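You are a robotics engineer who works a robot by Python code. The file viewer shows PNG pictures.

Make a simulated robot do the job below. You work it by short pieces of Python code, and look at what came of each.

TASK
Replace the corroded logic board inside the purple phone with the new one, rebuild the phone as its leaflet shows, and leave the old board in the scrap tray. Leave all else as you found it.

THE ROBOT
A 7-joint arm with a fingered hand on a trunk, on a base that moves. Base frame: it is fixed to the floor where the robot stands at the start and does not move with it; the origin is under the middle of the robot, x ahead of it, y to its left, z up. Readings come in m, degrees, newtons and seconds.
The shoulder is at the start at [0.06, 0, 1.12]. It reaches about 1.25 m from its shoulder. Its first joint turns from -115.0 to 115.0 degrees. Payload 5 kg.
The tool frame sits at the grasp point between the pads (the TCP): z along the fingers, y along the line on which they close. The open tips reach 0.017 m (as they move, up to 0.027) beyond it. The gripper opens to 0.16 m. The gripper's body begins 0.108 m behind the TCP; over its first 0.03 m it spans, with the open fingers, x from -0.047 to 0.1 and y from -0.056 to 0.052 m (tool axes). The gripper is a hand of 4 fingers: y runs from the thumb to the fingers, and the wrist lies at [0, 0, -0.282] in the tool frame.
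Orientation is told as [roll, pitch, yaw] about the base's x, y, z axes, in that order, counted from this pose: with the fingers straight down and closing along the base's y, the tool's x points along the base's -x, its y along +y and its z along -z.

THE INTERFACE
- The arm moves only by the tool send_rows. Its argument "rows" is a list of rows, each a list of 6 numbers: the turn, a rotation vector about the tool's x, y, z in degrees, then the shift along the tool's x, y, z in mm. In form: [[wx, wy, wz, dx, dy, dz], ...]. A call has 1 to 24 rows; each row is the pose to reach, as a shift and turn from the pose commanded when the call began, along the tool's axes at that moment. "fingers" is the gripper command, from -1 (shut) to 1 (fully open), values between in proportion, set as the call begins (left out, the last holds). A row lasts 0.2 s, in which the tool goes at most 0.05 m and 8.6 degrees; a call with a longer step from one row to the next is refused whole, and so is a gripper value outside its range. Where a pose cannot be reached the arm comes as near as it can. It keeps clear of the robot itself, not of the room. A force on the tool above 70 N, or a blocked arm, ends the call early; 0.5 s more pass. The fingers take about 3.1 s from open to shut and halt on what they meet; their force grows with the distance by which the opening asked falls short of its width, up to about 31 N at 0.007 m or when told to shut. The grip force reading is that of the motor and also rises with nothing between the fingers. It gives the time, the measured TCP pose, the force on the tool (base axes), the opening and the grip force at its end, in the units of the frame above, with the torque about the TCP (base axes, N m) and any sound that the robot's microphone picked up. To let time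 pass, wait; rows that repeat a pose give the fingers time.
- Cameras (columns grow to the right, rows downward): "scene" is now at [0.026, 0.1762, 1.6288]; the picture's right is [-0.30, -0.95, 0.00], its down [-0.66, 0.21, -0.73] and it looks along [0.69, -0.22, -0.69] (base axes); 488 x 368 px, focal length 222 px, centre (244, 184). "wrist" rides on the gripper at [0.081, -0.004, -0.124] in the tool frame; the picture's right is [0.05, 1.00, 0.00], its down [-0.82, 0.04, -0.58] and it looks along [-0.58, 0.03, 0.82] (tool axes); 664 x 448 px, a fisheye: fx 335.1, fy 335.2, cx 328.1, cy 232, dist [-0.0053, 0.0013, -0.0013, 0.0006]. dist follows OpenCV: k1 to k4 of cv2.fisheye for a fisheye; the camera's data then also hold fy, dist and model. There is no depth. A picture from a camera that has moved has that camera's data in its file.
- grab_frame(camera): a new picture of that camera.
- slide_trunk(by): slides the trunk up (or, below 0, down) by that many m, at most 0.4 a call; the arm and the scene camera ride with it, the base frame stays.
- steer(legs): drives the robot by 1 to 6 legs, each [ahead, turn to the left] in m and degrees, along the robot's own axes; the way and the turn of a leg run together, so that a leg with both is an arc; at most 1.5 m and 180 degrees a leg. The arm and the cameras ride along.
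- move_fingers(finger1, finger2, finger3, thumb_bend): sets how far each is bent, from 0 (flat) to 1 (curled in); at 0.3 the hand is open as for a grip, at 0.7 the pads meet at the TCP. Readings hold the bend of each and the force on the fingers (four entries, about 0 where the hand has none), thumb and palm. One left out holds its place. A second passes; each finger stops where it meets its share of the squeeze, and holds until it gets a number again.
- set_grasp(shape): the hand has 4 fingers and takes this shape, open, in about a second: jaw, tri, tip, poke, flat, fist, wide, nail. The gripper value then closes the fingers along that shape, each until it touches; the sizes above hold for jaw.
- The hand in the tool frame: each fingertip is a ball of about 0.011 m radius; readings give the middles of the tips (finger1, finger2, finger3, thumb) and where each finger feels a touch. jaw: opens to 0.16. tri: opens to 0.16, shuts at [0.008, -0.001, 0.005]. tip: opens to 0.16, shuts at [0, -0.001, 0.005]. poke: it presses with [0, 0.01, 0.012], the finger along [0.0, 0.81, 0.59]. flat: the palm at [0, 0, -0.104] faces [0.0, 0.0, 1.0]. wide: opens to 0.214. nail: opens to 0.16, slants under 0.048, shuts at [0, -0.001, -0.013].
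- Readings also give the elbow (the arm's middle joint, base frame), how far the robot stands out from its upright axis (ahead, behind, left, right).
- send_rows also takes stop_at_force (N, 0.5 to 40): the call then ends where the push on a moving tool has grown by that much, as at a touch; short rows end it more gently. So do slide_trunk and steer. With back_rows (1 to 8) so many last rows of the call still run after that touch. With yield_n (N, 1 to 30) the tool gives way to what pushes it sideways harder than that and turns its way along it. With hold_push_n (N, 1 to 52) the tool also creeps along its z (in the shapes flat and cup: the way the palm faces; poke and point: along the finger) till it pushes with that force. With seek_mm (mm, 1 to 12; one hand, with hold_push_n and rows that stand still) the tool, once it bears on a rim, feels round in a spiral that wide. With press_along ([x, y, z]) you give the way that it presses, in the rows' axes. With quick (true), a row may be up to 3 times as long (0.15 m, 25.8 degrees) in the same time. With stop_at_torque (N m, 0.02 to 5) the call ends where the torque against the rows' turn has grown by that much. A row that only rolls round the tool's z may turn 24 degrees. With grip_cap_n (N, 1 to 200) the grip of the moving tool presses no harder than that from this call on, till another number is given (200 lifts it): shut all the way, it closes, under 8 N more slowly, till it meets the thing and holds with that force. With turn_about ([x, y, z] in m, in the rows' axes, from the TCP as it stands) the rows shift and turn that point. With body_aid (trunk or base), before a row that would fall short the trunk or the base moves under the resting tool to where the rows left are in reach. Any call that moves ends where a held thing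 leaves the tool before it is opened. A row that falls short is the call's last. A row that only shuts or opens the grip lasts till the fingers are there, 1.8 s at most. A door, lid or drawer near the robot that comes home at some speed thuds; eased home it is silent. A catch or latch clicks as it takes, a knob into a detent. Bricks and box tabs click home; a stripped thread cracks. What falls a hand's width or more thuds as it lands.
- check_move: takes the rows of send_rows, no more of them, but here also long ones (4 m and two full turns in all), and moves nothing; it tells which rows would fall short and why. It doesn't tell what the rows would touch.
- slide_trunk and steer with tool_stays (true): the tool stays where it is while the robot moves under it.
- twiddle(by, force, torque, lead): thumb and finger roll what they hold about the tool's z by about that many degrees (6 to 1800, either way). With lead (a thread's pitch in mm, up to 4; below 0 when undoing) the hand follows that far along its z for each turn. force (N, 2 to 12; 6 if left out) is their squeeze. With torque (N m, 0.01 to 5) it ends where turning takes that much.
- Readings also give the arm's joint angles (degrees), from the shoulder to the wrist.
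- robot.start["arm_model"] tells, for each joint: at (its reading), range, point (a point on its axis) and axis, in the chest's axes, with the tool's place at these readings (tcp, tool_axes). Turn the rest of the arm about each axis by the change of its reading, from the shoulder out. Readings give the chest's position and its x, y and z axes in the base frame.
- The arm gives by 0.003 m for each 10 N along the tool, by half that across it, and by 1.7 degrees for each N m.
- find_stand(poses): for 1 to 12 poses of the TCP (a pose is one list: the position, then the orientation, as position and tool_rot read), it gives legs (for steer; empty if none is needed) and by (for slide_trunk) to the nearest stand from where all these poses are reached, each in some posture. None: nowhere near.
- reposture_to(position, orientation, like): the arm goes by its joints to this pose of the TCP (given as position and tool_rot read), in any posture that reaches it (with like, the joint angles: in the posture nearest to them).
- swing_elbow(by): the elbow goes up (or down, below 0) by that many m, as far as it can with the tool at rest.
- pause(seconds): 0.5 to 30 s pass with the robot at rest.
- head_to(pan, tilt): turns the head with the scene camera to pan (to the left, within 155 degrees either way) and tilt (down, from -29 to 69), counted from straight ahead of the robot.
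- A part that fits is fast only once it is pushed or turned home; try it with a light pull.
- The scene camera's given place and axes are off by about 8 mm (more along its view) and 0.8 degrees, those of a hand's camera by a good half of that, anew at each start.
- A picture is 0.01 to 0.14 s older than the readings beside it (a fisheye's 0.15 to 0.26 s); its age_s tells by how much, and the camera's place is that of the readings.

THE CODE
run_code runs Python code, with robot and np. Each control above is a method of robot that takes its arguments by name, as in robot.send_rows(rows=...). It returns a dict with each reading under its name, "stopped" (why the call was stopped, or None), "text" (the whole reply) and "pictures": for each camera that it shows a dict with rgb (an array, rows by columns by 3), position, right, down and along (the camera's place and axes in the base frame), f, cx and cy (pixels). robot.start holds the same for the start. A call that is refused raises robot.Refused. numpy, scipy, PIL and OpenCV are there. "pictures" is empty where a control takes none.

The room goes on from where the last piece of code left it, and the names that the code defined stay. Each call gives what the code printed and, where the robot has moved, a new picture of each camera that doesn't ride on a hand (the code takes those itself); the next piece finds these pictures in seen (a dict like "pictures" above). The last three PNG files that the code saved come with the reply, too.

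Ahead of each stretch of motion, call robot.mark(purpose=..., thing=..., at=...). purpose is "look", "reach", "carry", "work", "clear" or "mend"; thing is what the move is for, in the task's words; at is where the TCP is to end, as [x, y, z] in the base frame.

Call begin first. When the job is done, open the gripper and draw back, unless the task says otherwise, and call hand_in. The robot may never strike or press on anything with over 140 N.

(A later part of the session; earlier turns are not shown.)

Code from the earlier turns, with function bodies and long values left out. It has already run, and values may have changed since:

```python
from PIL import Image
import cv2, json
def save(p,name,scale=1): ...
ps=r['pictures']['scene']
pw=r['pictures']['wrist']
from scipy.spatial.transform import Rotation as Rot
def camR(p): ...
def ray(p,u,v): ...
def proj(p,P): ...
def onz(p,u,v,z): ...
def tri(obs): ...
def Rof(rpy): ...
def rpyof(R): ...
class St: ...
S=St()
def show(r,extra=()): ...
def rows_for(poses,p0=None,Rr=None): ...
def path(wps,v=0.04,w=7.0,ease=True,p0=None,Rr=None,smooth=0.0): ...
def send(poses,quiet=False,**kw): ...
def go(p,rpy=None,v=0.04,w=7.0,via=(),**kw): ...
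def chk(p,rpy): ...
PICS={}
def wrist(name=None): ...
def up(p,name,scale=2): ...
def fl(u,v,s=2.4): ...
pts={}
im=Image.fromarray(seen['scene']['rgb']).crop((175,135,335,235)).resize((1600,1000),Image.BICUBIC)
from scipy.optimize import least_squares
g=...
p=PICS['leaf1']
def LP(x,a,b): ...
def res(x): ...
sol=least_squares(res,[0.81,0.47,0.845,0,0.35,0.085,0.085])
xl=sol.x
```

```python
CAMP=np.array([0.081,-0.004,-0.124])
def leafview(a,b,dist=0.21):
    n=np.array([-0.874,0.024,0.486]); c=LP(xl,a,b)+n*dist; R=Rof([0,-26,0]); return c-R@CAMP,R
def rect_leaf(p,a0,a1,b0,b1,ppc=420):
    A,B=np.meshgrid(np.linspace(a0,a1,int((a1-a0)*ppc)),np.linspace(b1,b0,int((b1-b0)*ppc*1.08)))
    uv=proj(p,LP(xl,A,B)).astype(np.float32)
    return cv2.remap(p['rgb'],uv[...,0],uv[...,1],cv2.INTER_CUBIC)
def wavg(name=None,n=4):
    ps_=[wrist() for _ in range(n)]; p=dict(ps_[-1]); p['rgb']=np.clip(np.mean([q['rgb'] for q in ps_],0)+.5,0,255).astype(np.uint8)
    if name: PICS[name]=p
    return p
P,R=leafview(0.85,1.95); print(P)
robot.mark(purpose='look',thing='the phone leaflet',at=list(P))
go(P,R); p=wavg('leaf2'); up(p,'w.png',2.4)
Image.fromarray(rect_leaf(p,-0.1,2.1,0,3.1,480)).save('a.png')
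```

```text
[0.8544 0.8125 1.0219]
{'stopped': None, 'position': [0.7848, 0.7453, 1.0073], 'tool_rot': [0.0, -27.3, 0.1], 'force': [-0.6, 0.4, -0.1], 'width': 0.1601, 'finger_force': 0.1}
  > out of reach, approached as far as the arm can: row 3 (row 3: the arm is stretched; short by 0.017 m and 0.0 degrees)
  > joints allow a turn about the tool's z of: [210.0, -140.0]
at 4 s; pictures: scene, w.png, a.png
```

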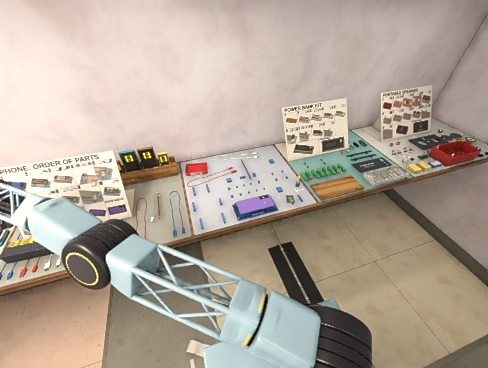

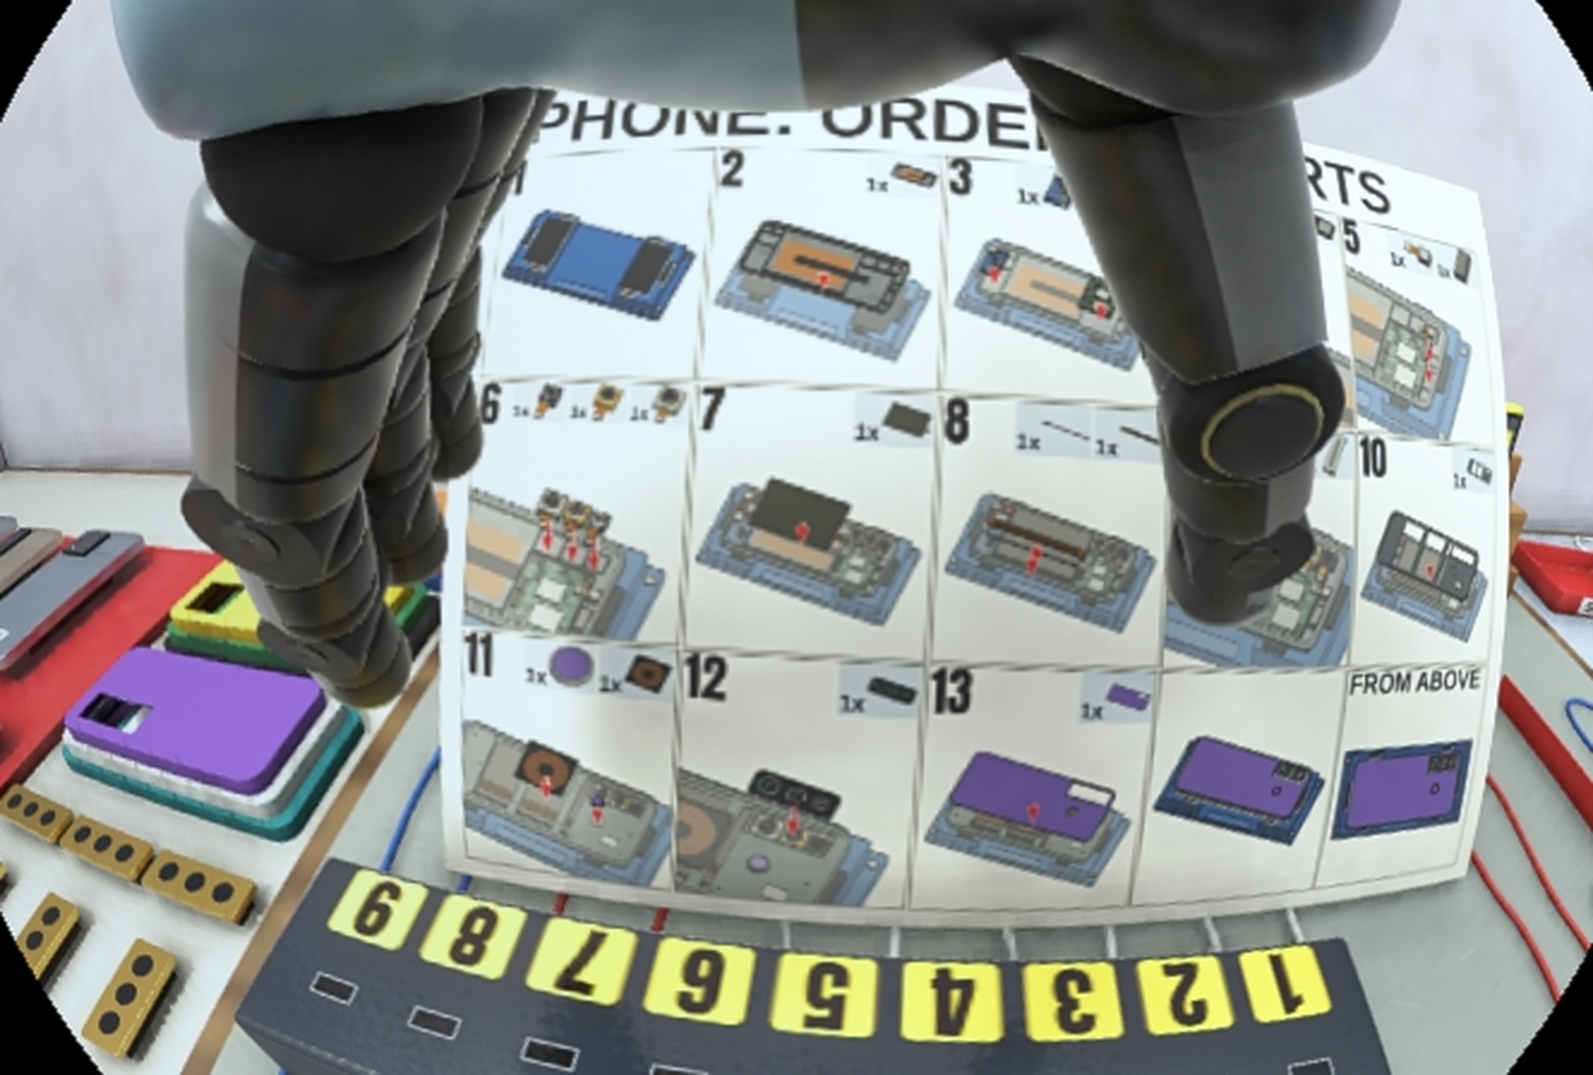

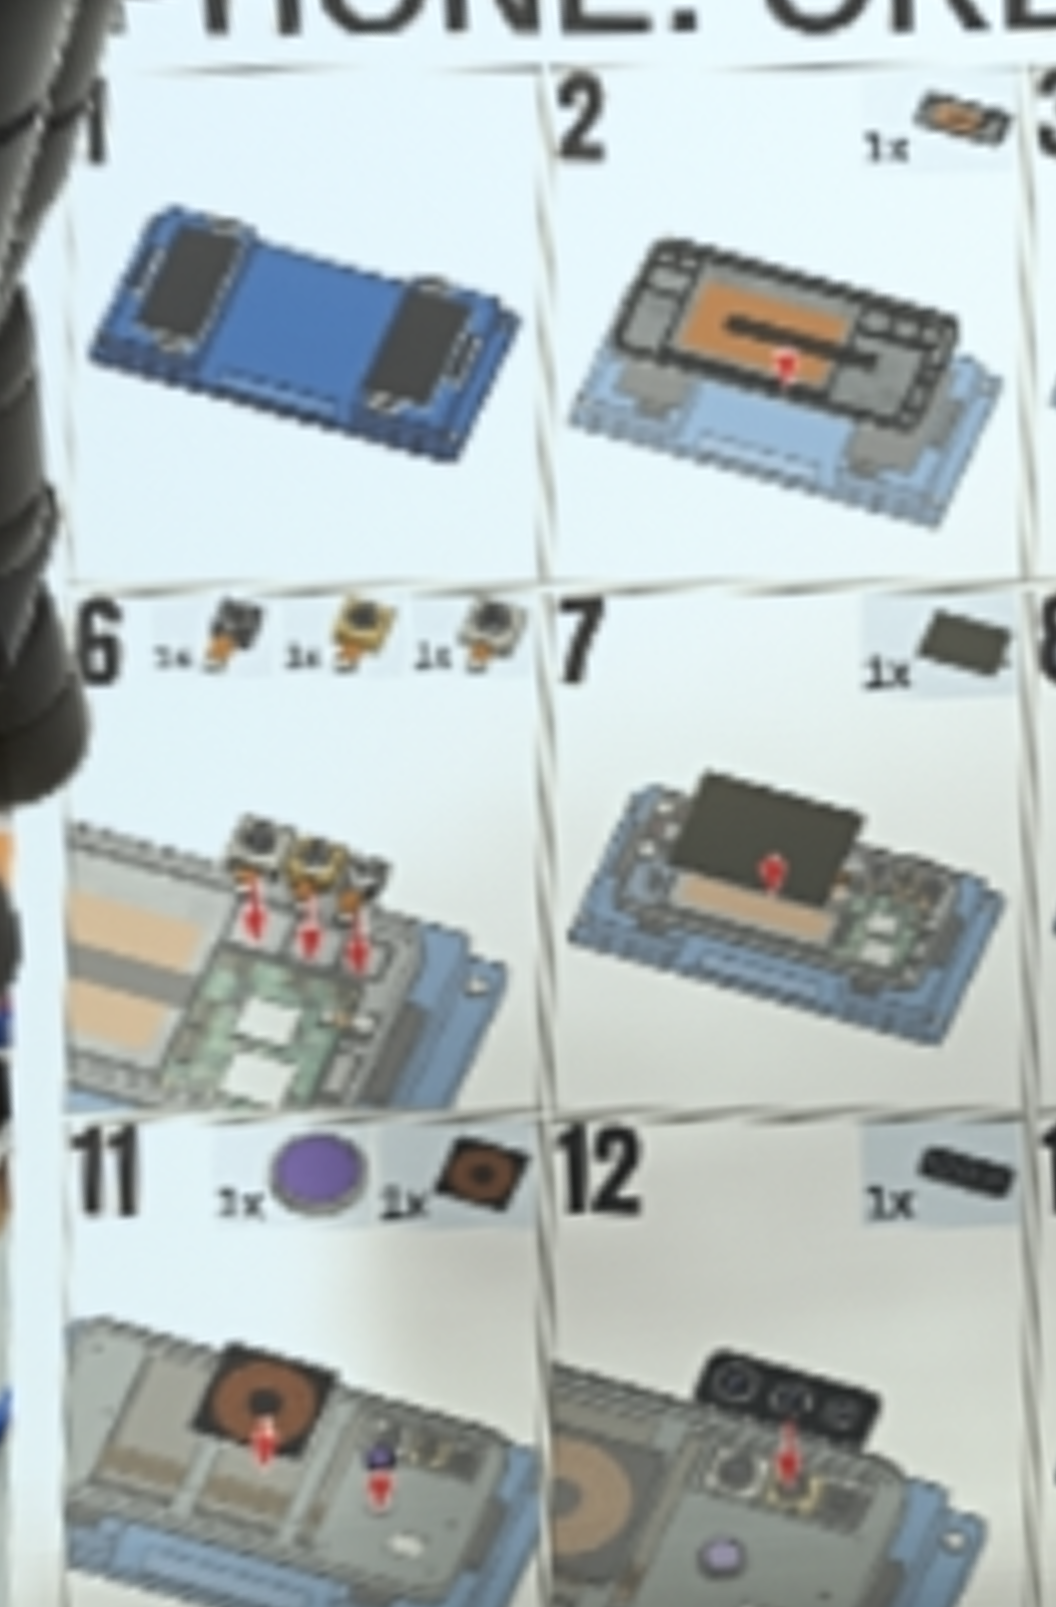

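```python
def send(poses,quiet=False,**kw):
    r=None
    for i in range(0,len(poses),24):
        ch=poses[i:i+24]
        r=robot.send_rows(rows=rows_for(ch),**kw); S.last=r
        S.log.append((ch[-1],kw,{k:v for k,v in r.items() if k!='pictures'}))
        short='out of reach' in r['text']
        if r['stopped'] or short or 'hold_push_n' in kw or 'yield_n' in kw:
            turning=np.degrees(Rot.from_matrix(S.R.T@ch[-1][1]).magnitude())>0.3
            S.p=np.array(r['position'],float);S.R=Rof(r['tool_rot']) if ('yield_n' in kw or ((r['stopped'] or short) and turning)) else ch[-1][1]
            if r['stopped'] or short: break
        else: S.p=np.array(ch[-1][0],float);S.R=ch[-1][1]
    if not quiet: show(r)
    return r
S.p=np.array(S.last['position']);S.R=Rof(S.last['tool_rot'])
P,R=leafview(3.8,1.95,0.22); print(P); chk(P,[0,-26,0])
robot.mark(purpose='look',thing='the phone leaflet',at=list(P))
go(P,R,via=[((0.80,0.62,1.02),R)]); p=wavg('leaf3'); up(p,'w.png',2.4)
Image.fromarray(rect_leaf(p,2.6,5.1,0.9,3.1,600)).save('a.png')
```

```text
[0.839  0.5712 1.0268]
every row is in reach
fingertips at the last pose, as now bent (base frame): [[0.815, 0.661, 1.01], [0.842, 0.661, 1.023], [0.869, 0.661, 1.036], [0.841, 0.479, 1.025]]
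{'stopped': None, 'position': [0.84, 0.5715, 1.028], 'tool_rot': [-0.1, -26.0, 0.0], 'force': [0.5, -0.4, 0.2], 'width': 0.1601, 'finger_force': 0.0}
  > joints allow a turn about the tool's z of: [240.0, -150.0]
at 6 s; pictures: scene, w.png, a.png
```

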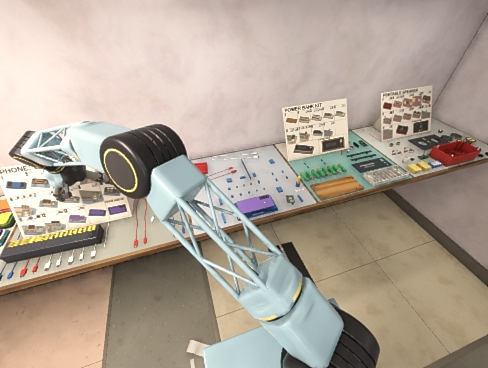

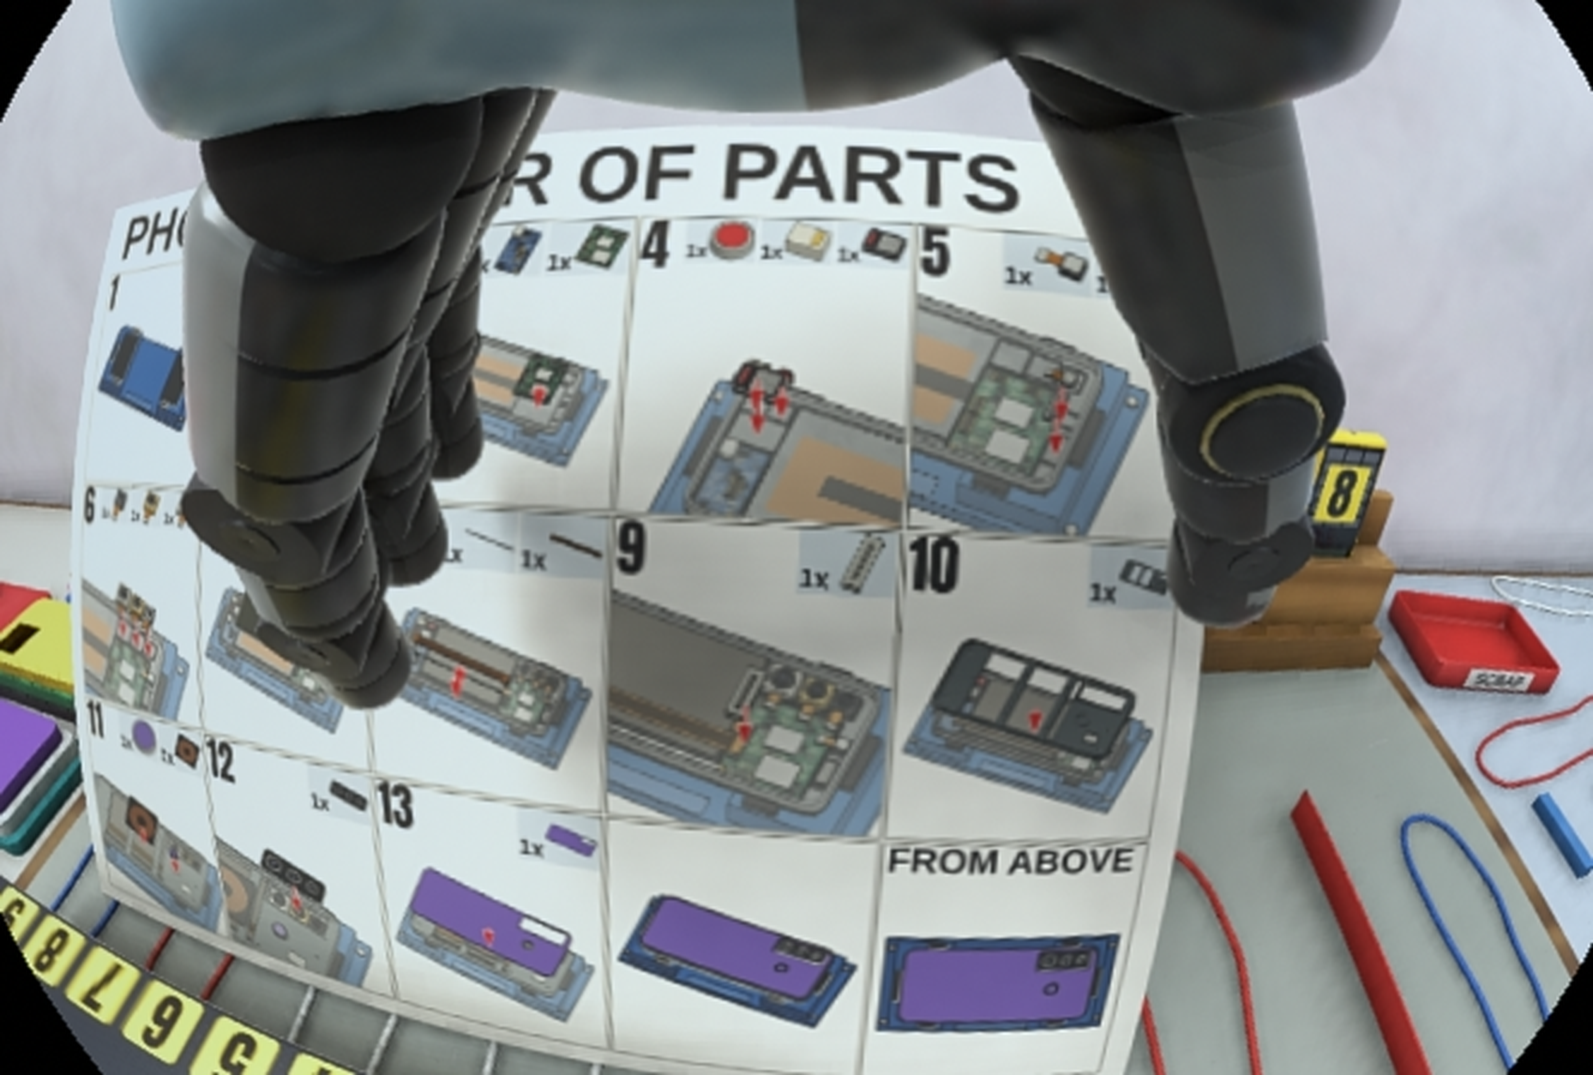

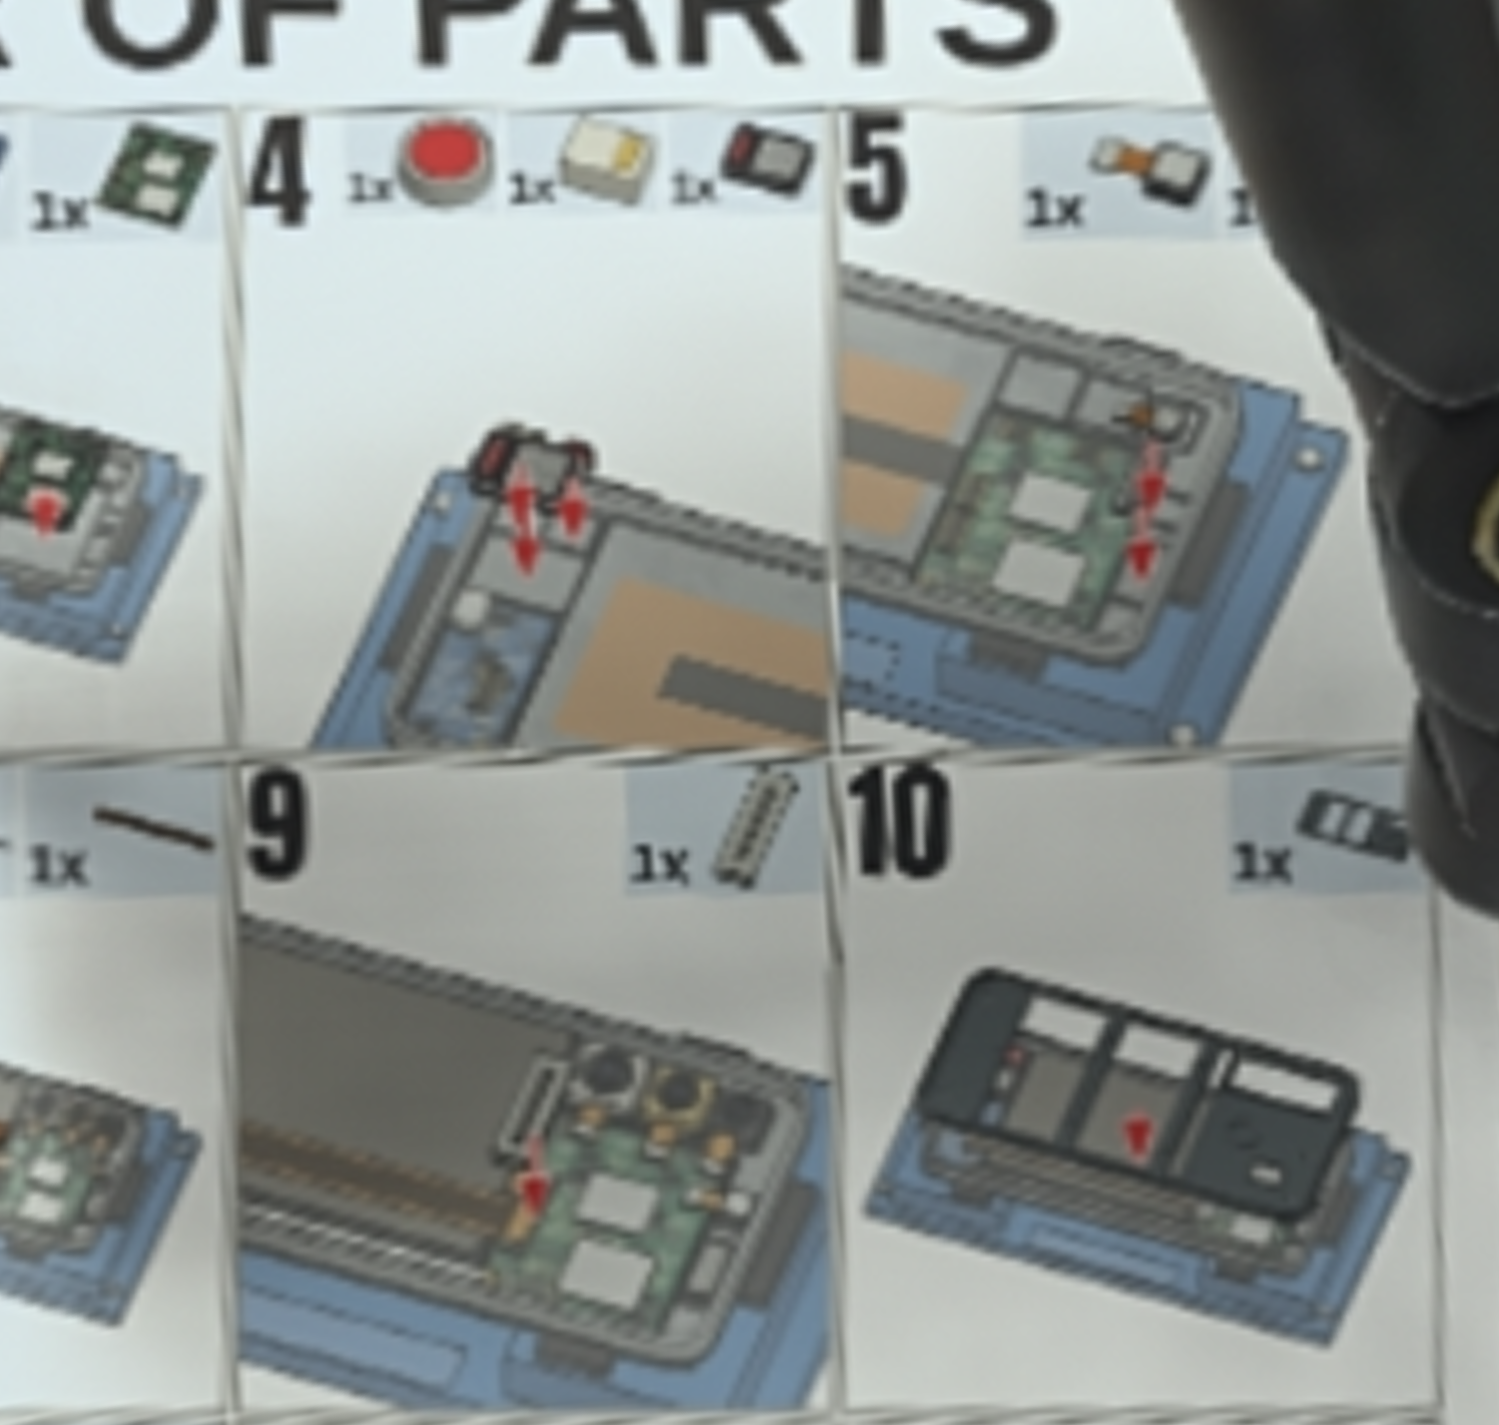

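```python
Image.fromarray(rect_leaf(PICS['leaf3'],1.9,5.1,-0.1,1.1,500)).save('a.png')
robot.mark(purpose='look',thing='the purple phone and the mat',at=[0.70,0.06,1.0])
go([0.70,0.06,1.0],[0,10,0],via=[((0.74,0.47,1.06),Rof([0,-15,0]))],v=0.045)
p=wavg('m1'); up(p,'w.png',2.4)
```

```text
{'stopped': None, 'position': [0.6986, 0.0613, 1.0013], 'tool_rot': [0.2, 10.0, -0.2], 'force': [-0.9, -0.4, -0.1], 'width': 0.1601, 'finger_force': 0.0}
  > joints allow a turn about the tool's z of: [310.0, -140.0]
at 9 s; pictures: scene, a.png, w.png
```

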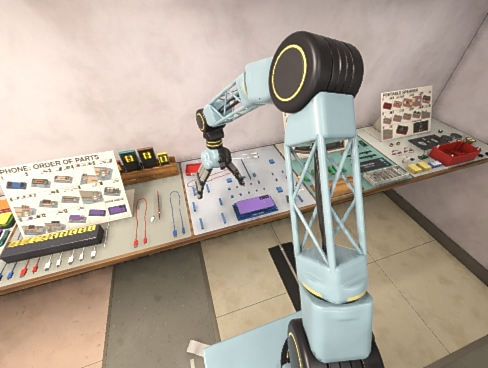

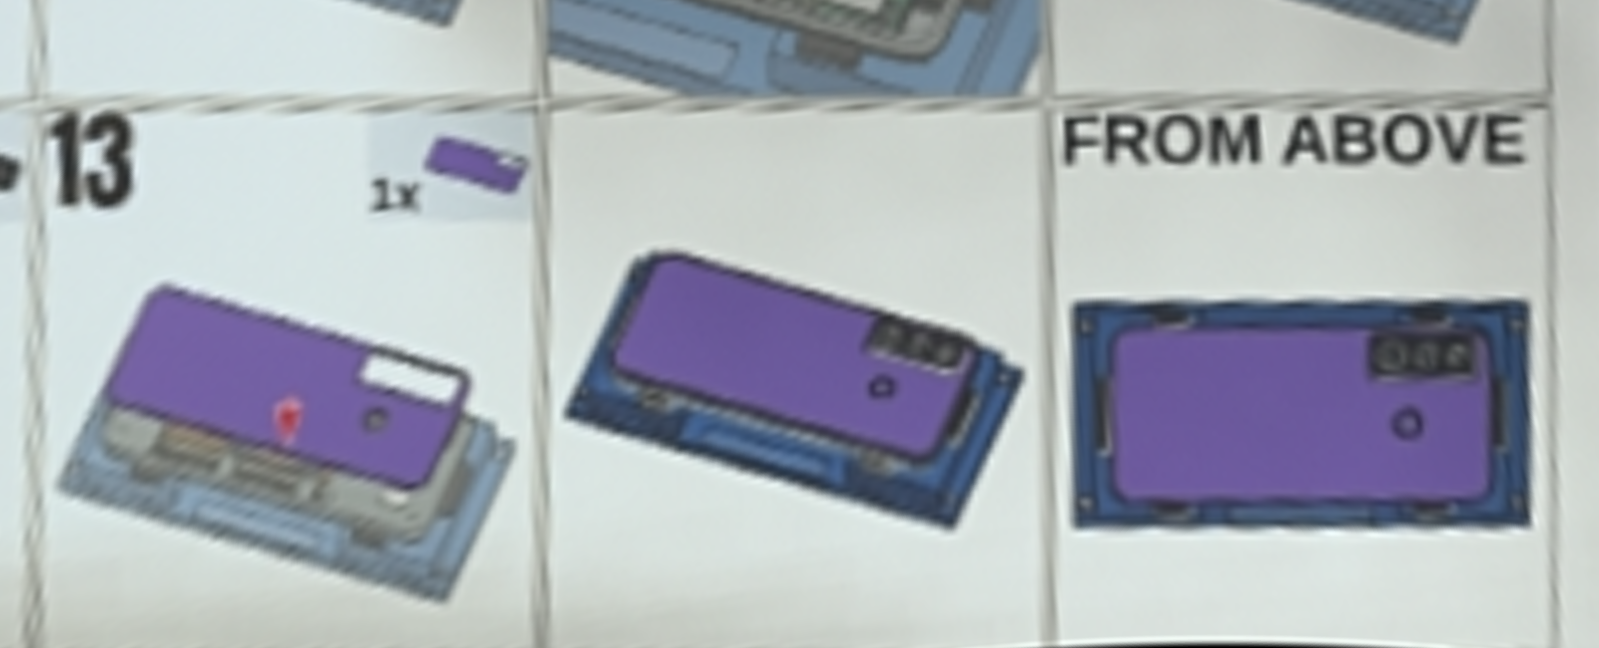

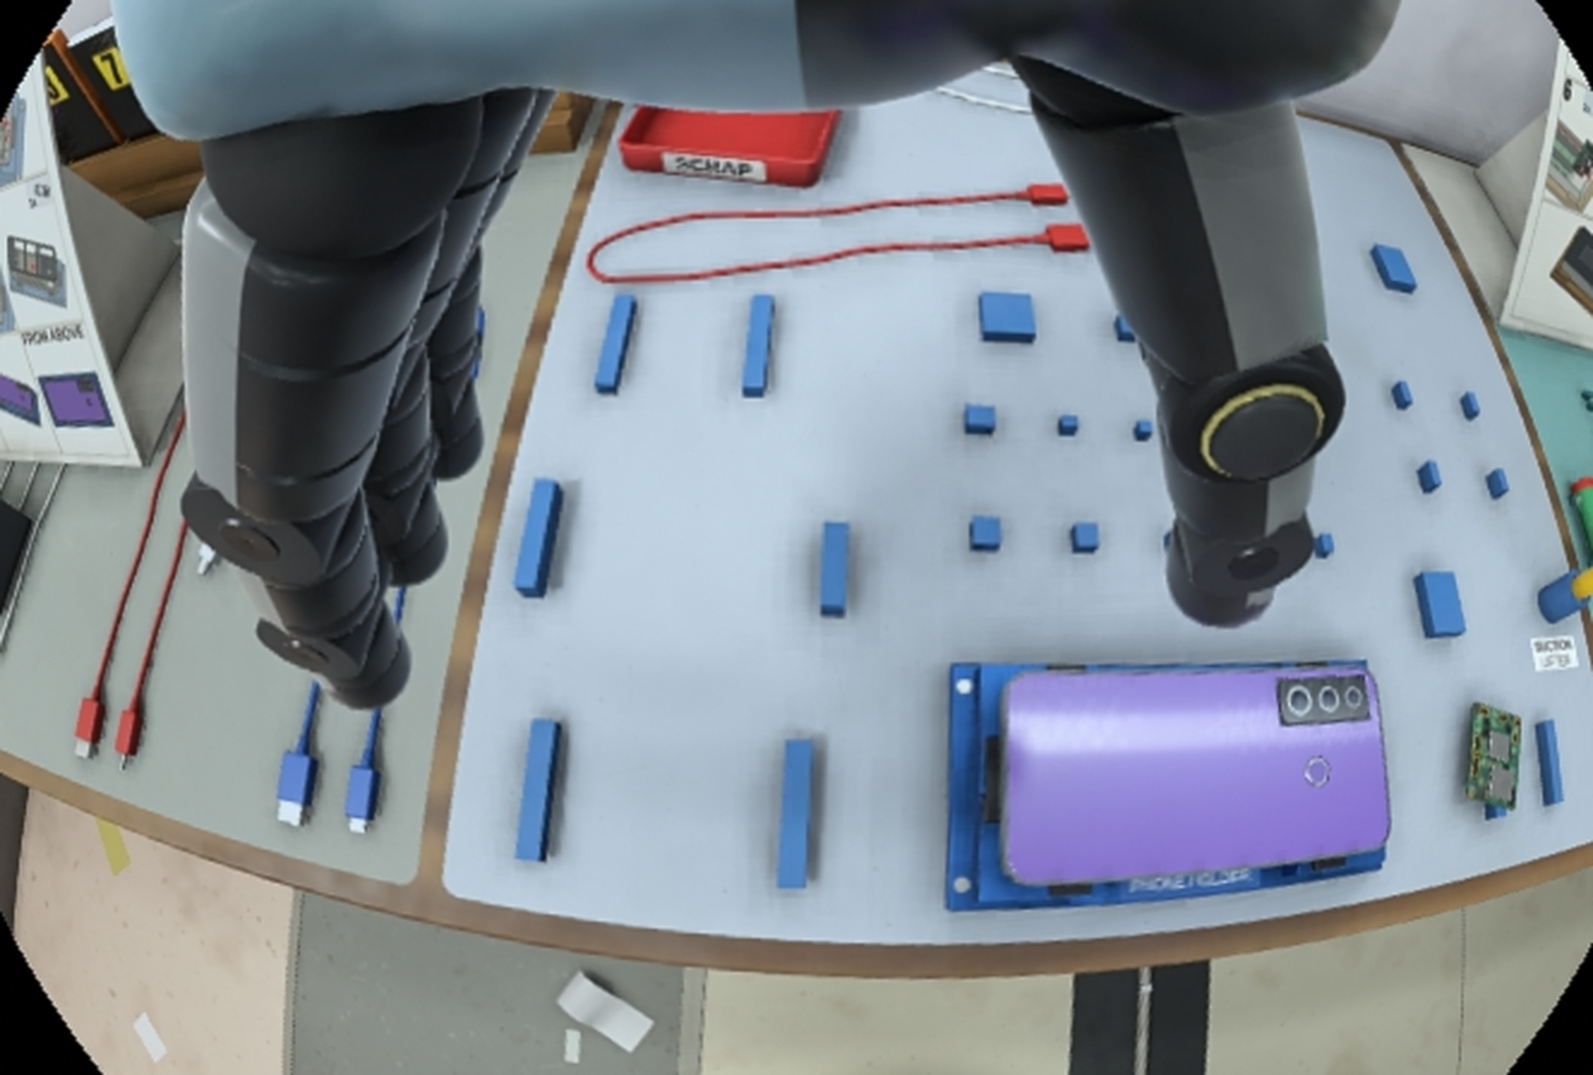

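```python
robot.mark(purpose='look',thing='the purple phone',at=[0.70,-0.10,0.96])
go([0.70,-0.10,0.96],[0,10,0],v=0.045)
p=wavg('m2'); up(p,'a.png',2.4)
robot.mark(purpose='reach',thing='the suction lifter',at=[0.70,-0.30,0.97])
go([0.70,-0.30,0.97],[0,0,0],v=0.045)
p=wavg('m3'); up(p,'w.png',2.4)
```

```text
{'stopped': None, 'position': [0.6992, -0.102, 0.9629], 'tool_rot': [0.1, 10.0, -0.2], 'force': [-0.1, 0.5, 0.1], 'width': 0.1601, 'finger_force': 0.0}
  > joints allow a turn about the tool's z of: [320.0, -120.0]
{'stopped': None, 'position': [0.699, -0.3008, 0.9713], 'tool_rot': [0.3, 0.1, 0.0], 'force': [0.2, -0.3, -0.5], 'width': 0.1601, 'finger_force': 0.1}
  > joints allow a turn about the tool's z of: [330.0, -100.0]
at 12 s; pictures: scene, a.png, w.png
```

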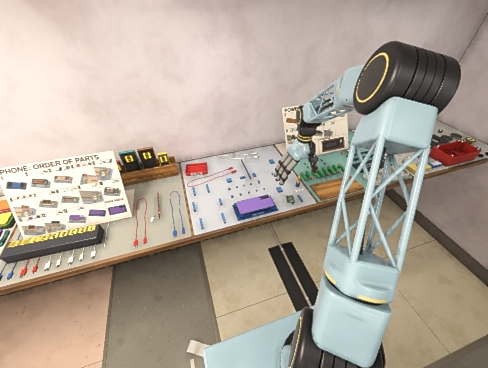

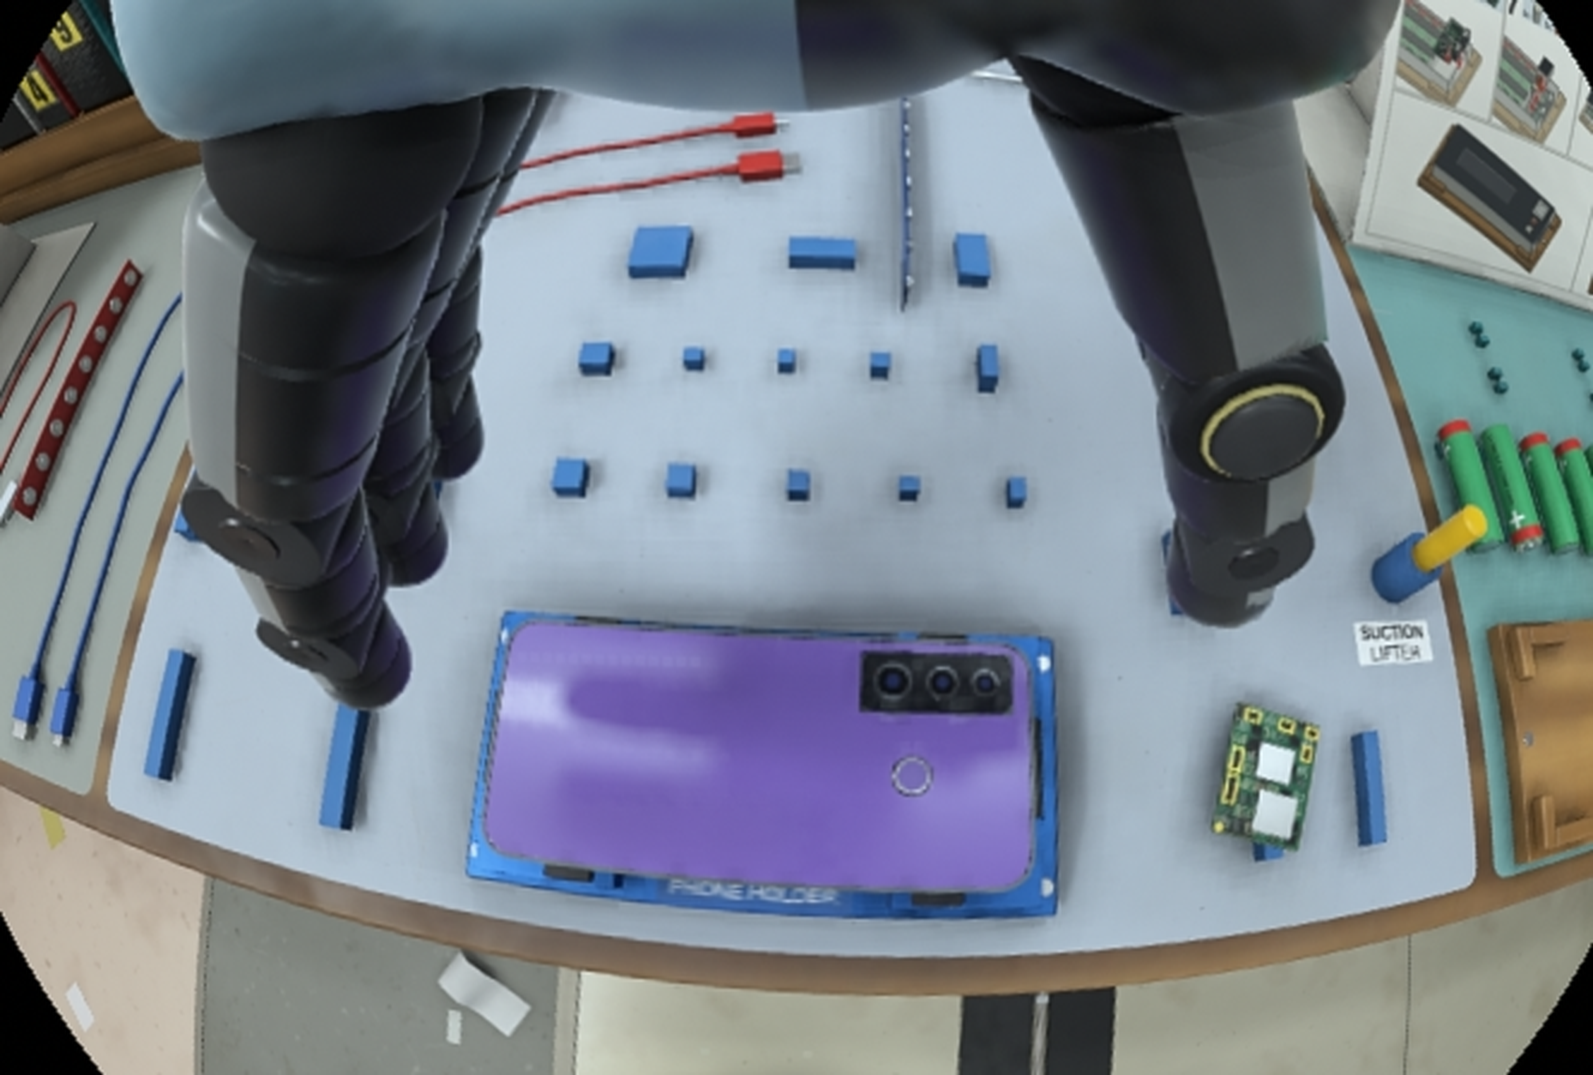

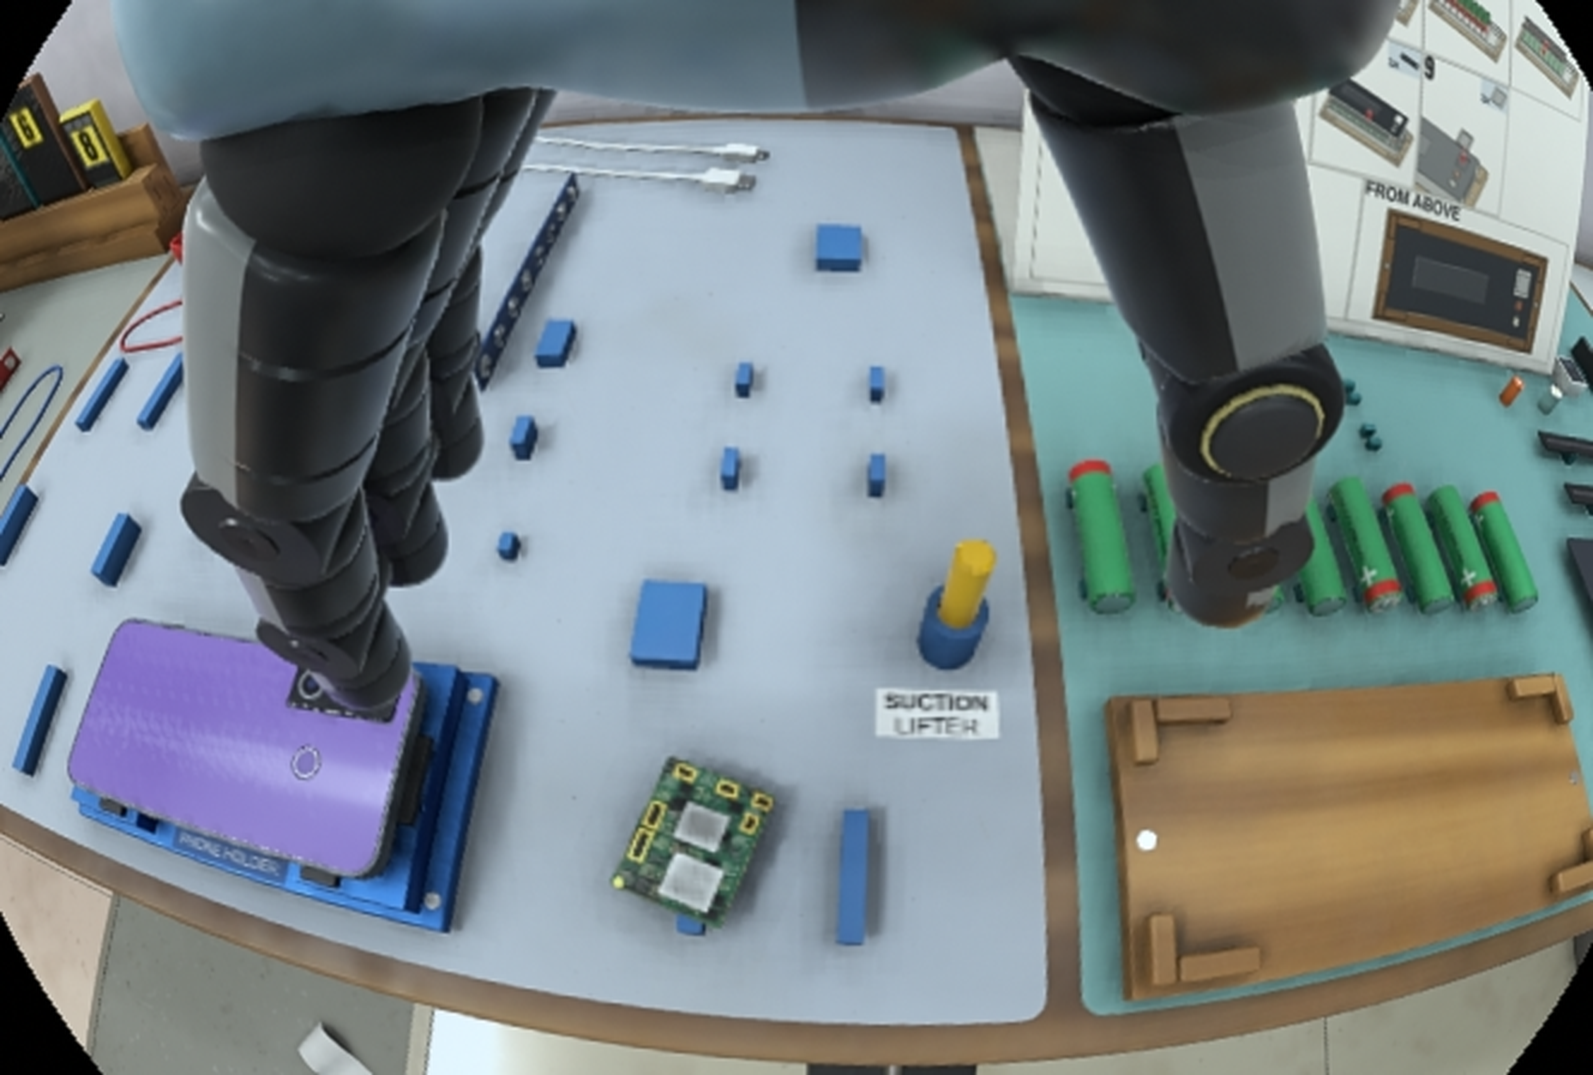

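```python
def ortho(p,x0,x1,y0,y1,z,res=0.0002,interp=cv2.INTER_CUBIC,img=None):
    # picture: up = +x, left = +y
    nx=int(round((x1-x0)/res));ny=int(round((y1-y0)/res))
    Y,X=np.meshgrid(y1-np.arange(ny)*res,x1-np.arange(nx)*res)
    uv=proj(p,np.stack([X,Y,np.full_like(X,z)],-1)).astype(np.float32)
    return cv2.remap(p['rgb'] if img is None else img,uv[...,0],uv[...,1],interp)
def grid(im,x0,x1,y0,y1,res,step=0.01,lines=False):
    im=np.ascontiguousarray(im)
    for x in np.arange(np.ceil(x0/step)*step,x1,step):
        v=int(round((x1-x)/res)); cv2.line(im,(0,v),(im.shape[1] if lines else 12,v),(255,0,0),1); cv2.putText(im,'%.0f'%(x*1000),(14,v+4),0,0.45,(255,0,0),1)
    for y in np.arange(np.ceil(y0/step)*step,y1,step):
        u=int(round((y1-y)/res)); cv2.line(im,(u,0),(u,im.shape[0] if lines else 12),(255,0,0),1); cv2.putText(im,'%.0f'%(y*1000),(u-16,26),0,0.45,(255,0,0),1)
    return im
def ov(p,x0,x1,y0,y1,z,res,step=0.01,name=None):
    im=grid(ortho(p,x0,x1,y0,y1,z,res),x0,x1,y0,y1,res,step)
    if name: Image.fromarray(im).save(name)
    return im
m1,m2,m3=PICS['m1'],PICS['m2'],PICS['m3']
for nm,o in [('finger',[(m1,1317,771),(m2,911,776),(m3,305,762)]),('screwTR',[(m2,1044,663),(m3,475,694)]),('screwBR',[(m2,1047,887),(m3,432,900)]),('screwBL',[(m1,961,885),(m2,474,849)]),('lens1',[(m1,1298,698),(m2,893,680)]),
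   ('lifter top',[(m2,1472,519),(m3,975,553)]),('label',[(m1,1555,654),(m2,1393,643),(m3,937,714)]),('shield1',[(m1,1498,746),(m2,1275,763),(m3,702,826)]),('shield2',[(m1,1500,784),(m2,1275,814),(m3,691,881)]),('gold',[(m2,1218,827),(m3,618,882)]),('bar',[(m1,1548,760),(m2,1370,786),(m3,853,873)]),('rest',[(m1,1068,421),(m2,693,354)])]:
    X,e=tri([(q,*fl(u,v)) for q,u,v in o]); print(nm,X,np.round(np.array(e)*1000,1))
ov(m3,0.60,0.80,-0.37,-0.15,0.838,0.00016,name='a.png')
ov(m2,0.60,0.92,-0.24,0.05,0.838,0.00022,step=0.02,name='b.png')
for k in ['m1','m2','m3']:
    q=PICS[k]; R=Rof(q['rot']); print(R.T@(q['position']-np.array(q['tcp'])), (R.T@camR(q)).ravel())
```

```text
finger [ 0.6693 -0.1333  0.8678] [1.1 1.7 1.8]
screwTR [ 0.7115 -0.1802  0.8423] [1.7 1.7]
screwBR [ 0.6362 -0.1796  0.8419] [1.2 1.2]
screwBL [0.6357 0.0038 0.8477] [0.2 0.2]
lens1 [ 0.6964 -0.1257  0.872 ] [0.6 0.6]
lifter top [ 0.7493 -0.3484  0.8906] [1.8 1.8]
label [ 0.7181 -0.3427  0.8356] [1.8 2.7 2. ]
shield1 [ 0.6724 -0.2672  0.8452] [1.4 2.  1.9]
shield2 [ 0.6541 -0.2655  0.8452] [1.5 1.7 2. ]
gold [ 0.6524 -0.2423  0.8414] [1.3 1.3]
bar [ 0.6609 -0.3153  0.8394] [1.1 2.  1.9]
rest [ 0.8297 -0.0493  0.8445] [0.6 0.6]
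[ 0.0825 -0.0049 -0.1242] [ 0.0521 -0.8138 -0.5788  0.9986  0.0436  0.0287  0.0019 -0.5795  0.8149]
[ 0.0818 -0.0033 -0.1231] [ 0.0516 -0.8152 -0.5768  0.9986  0.042   0.0301 -0.0004 -0.5776  0.8163]
[ 0.081  -0.0026 -0.1246] [ 0.0516 -0.8159 -0.5759  0.9987  0.043   0.0288  0.0012 -0.5766  0.817 ]
at 12 s; pictures: a.png, b.png
```

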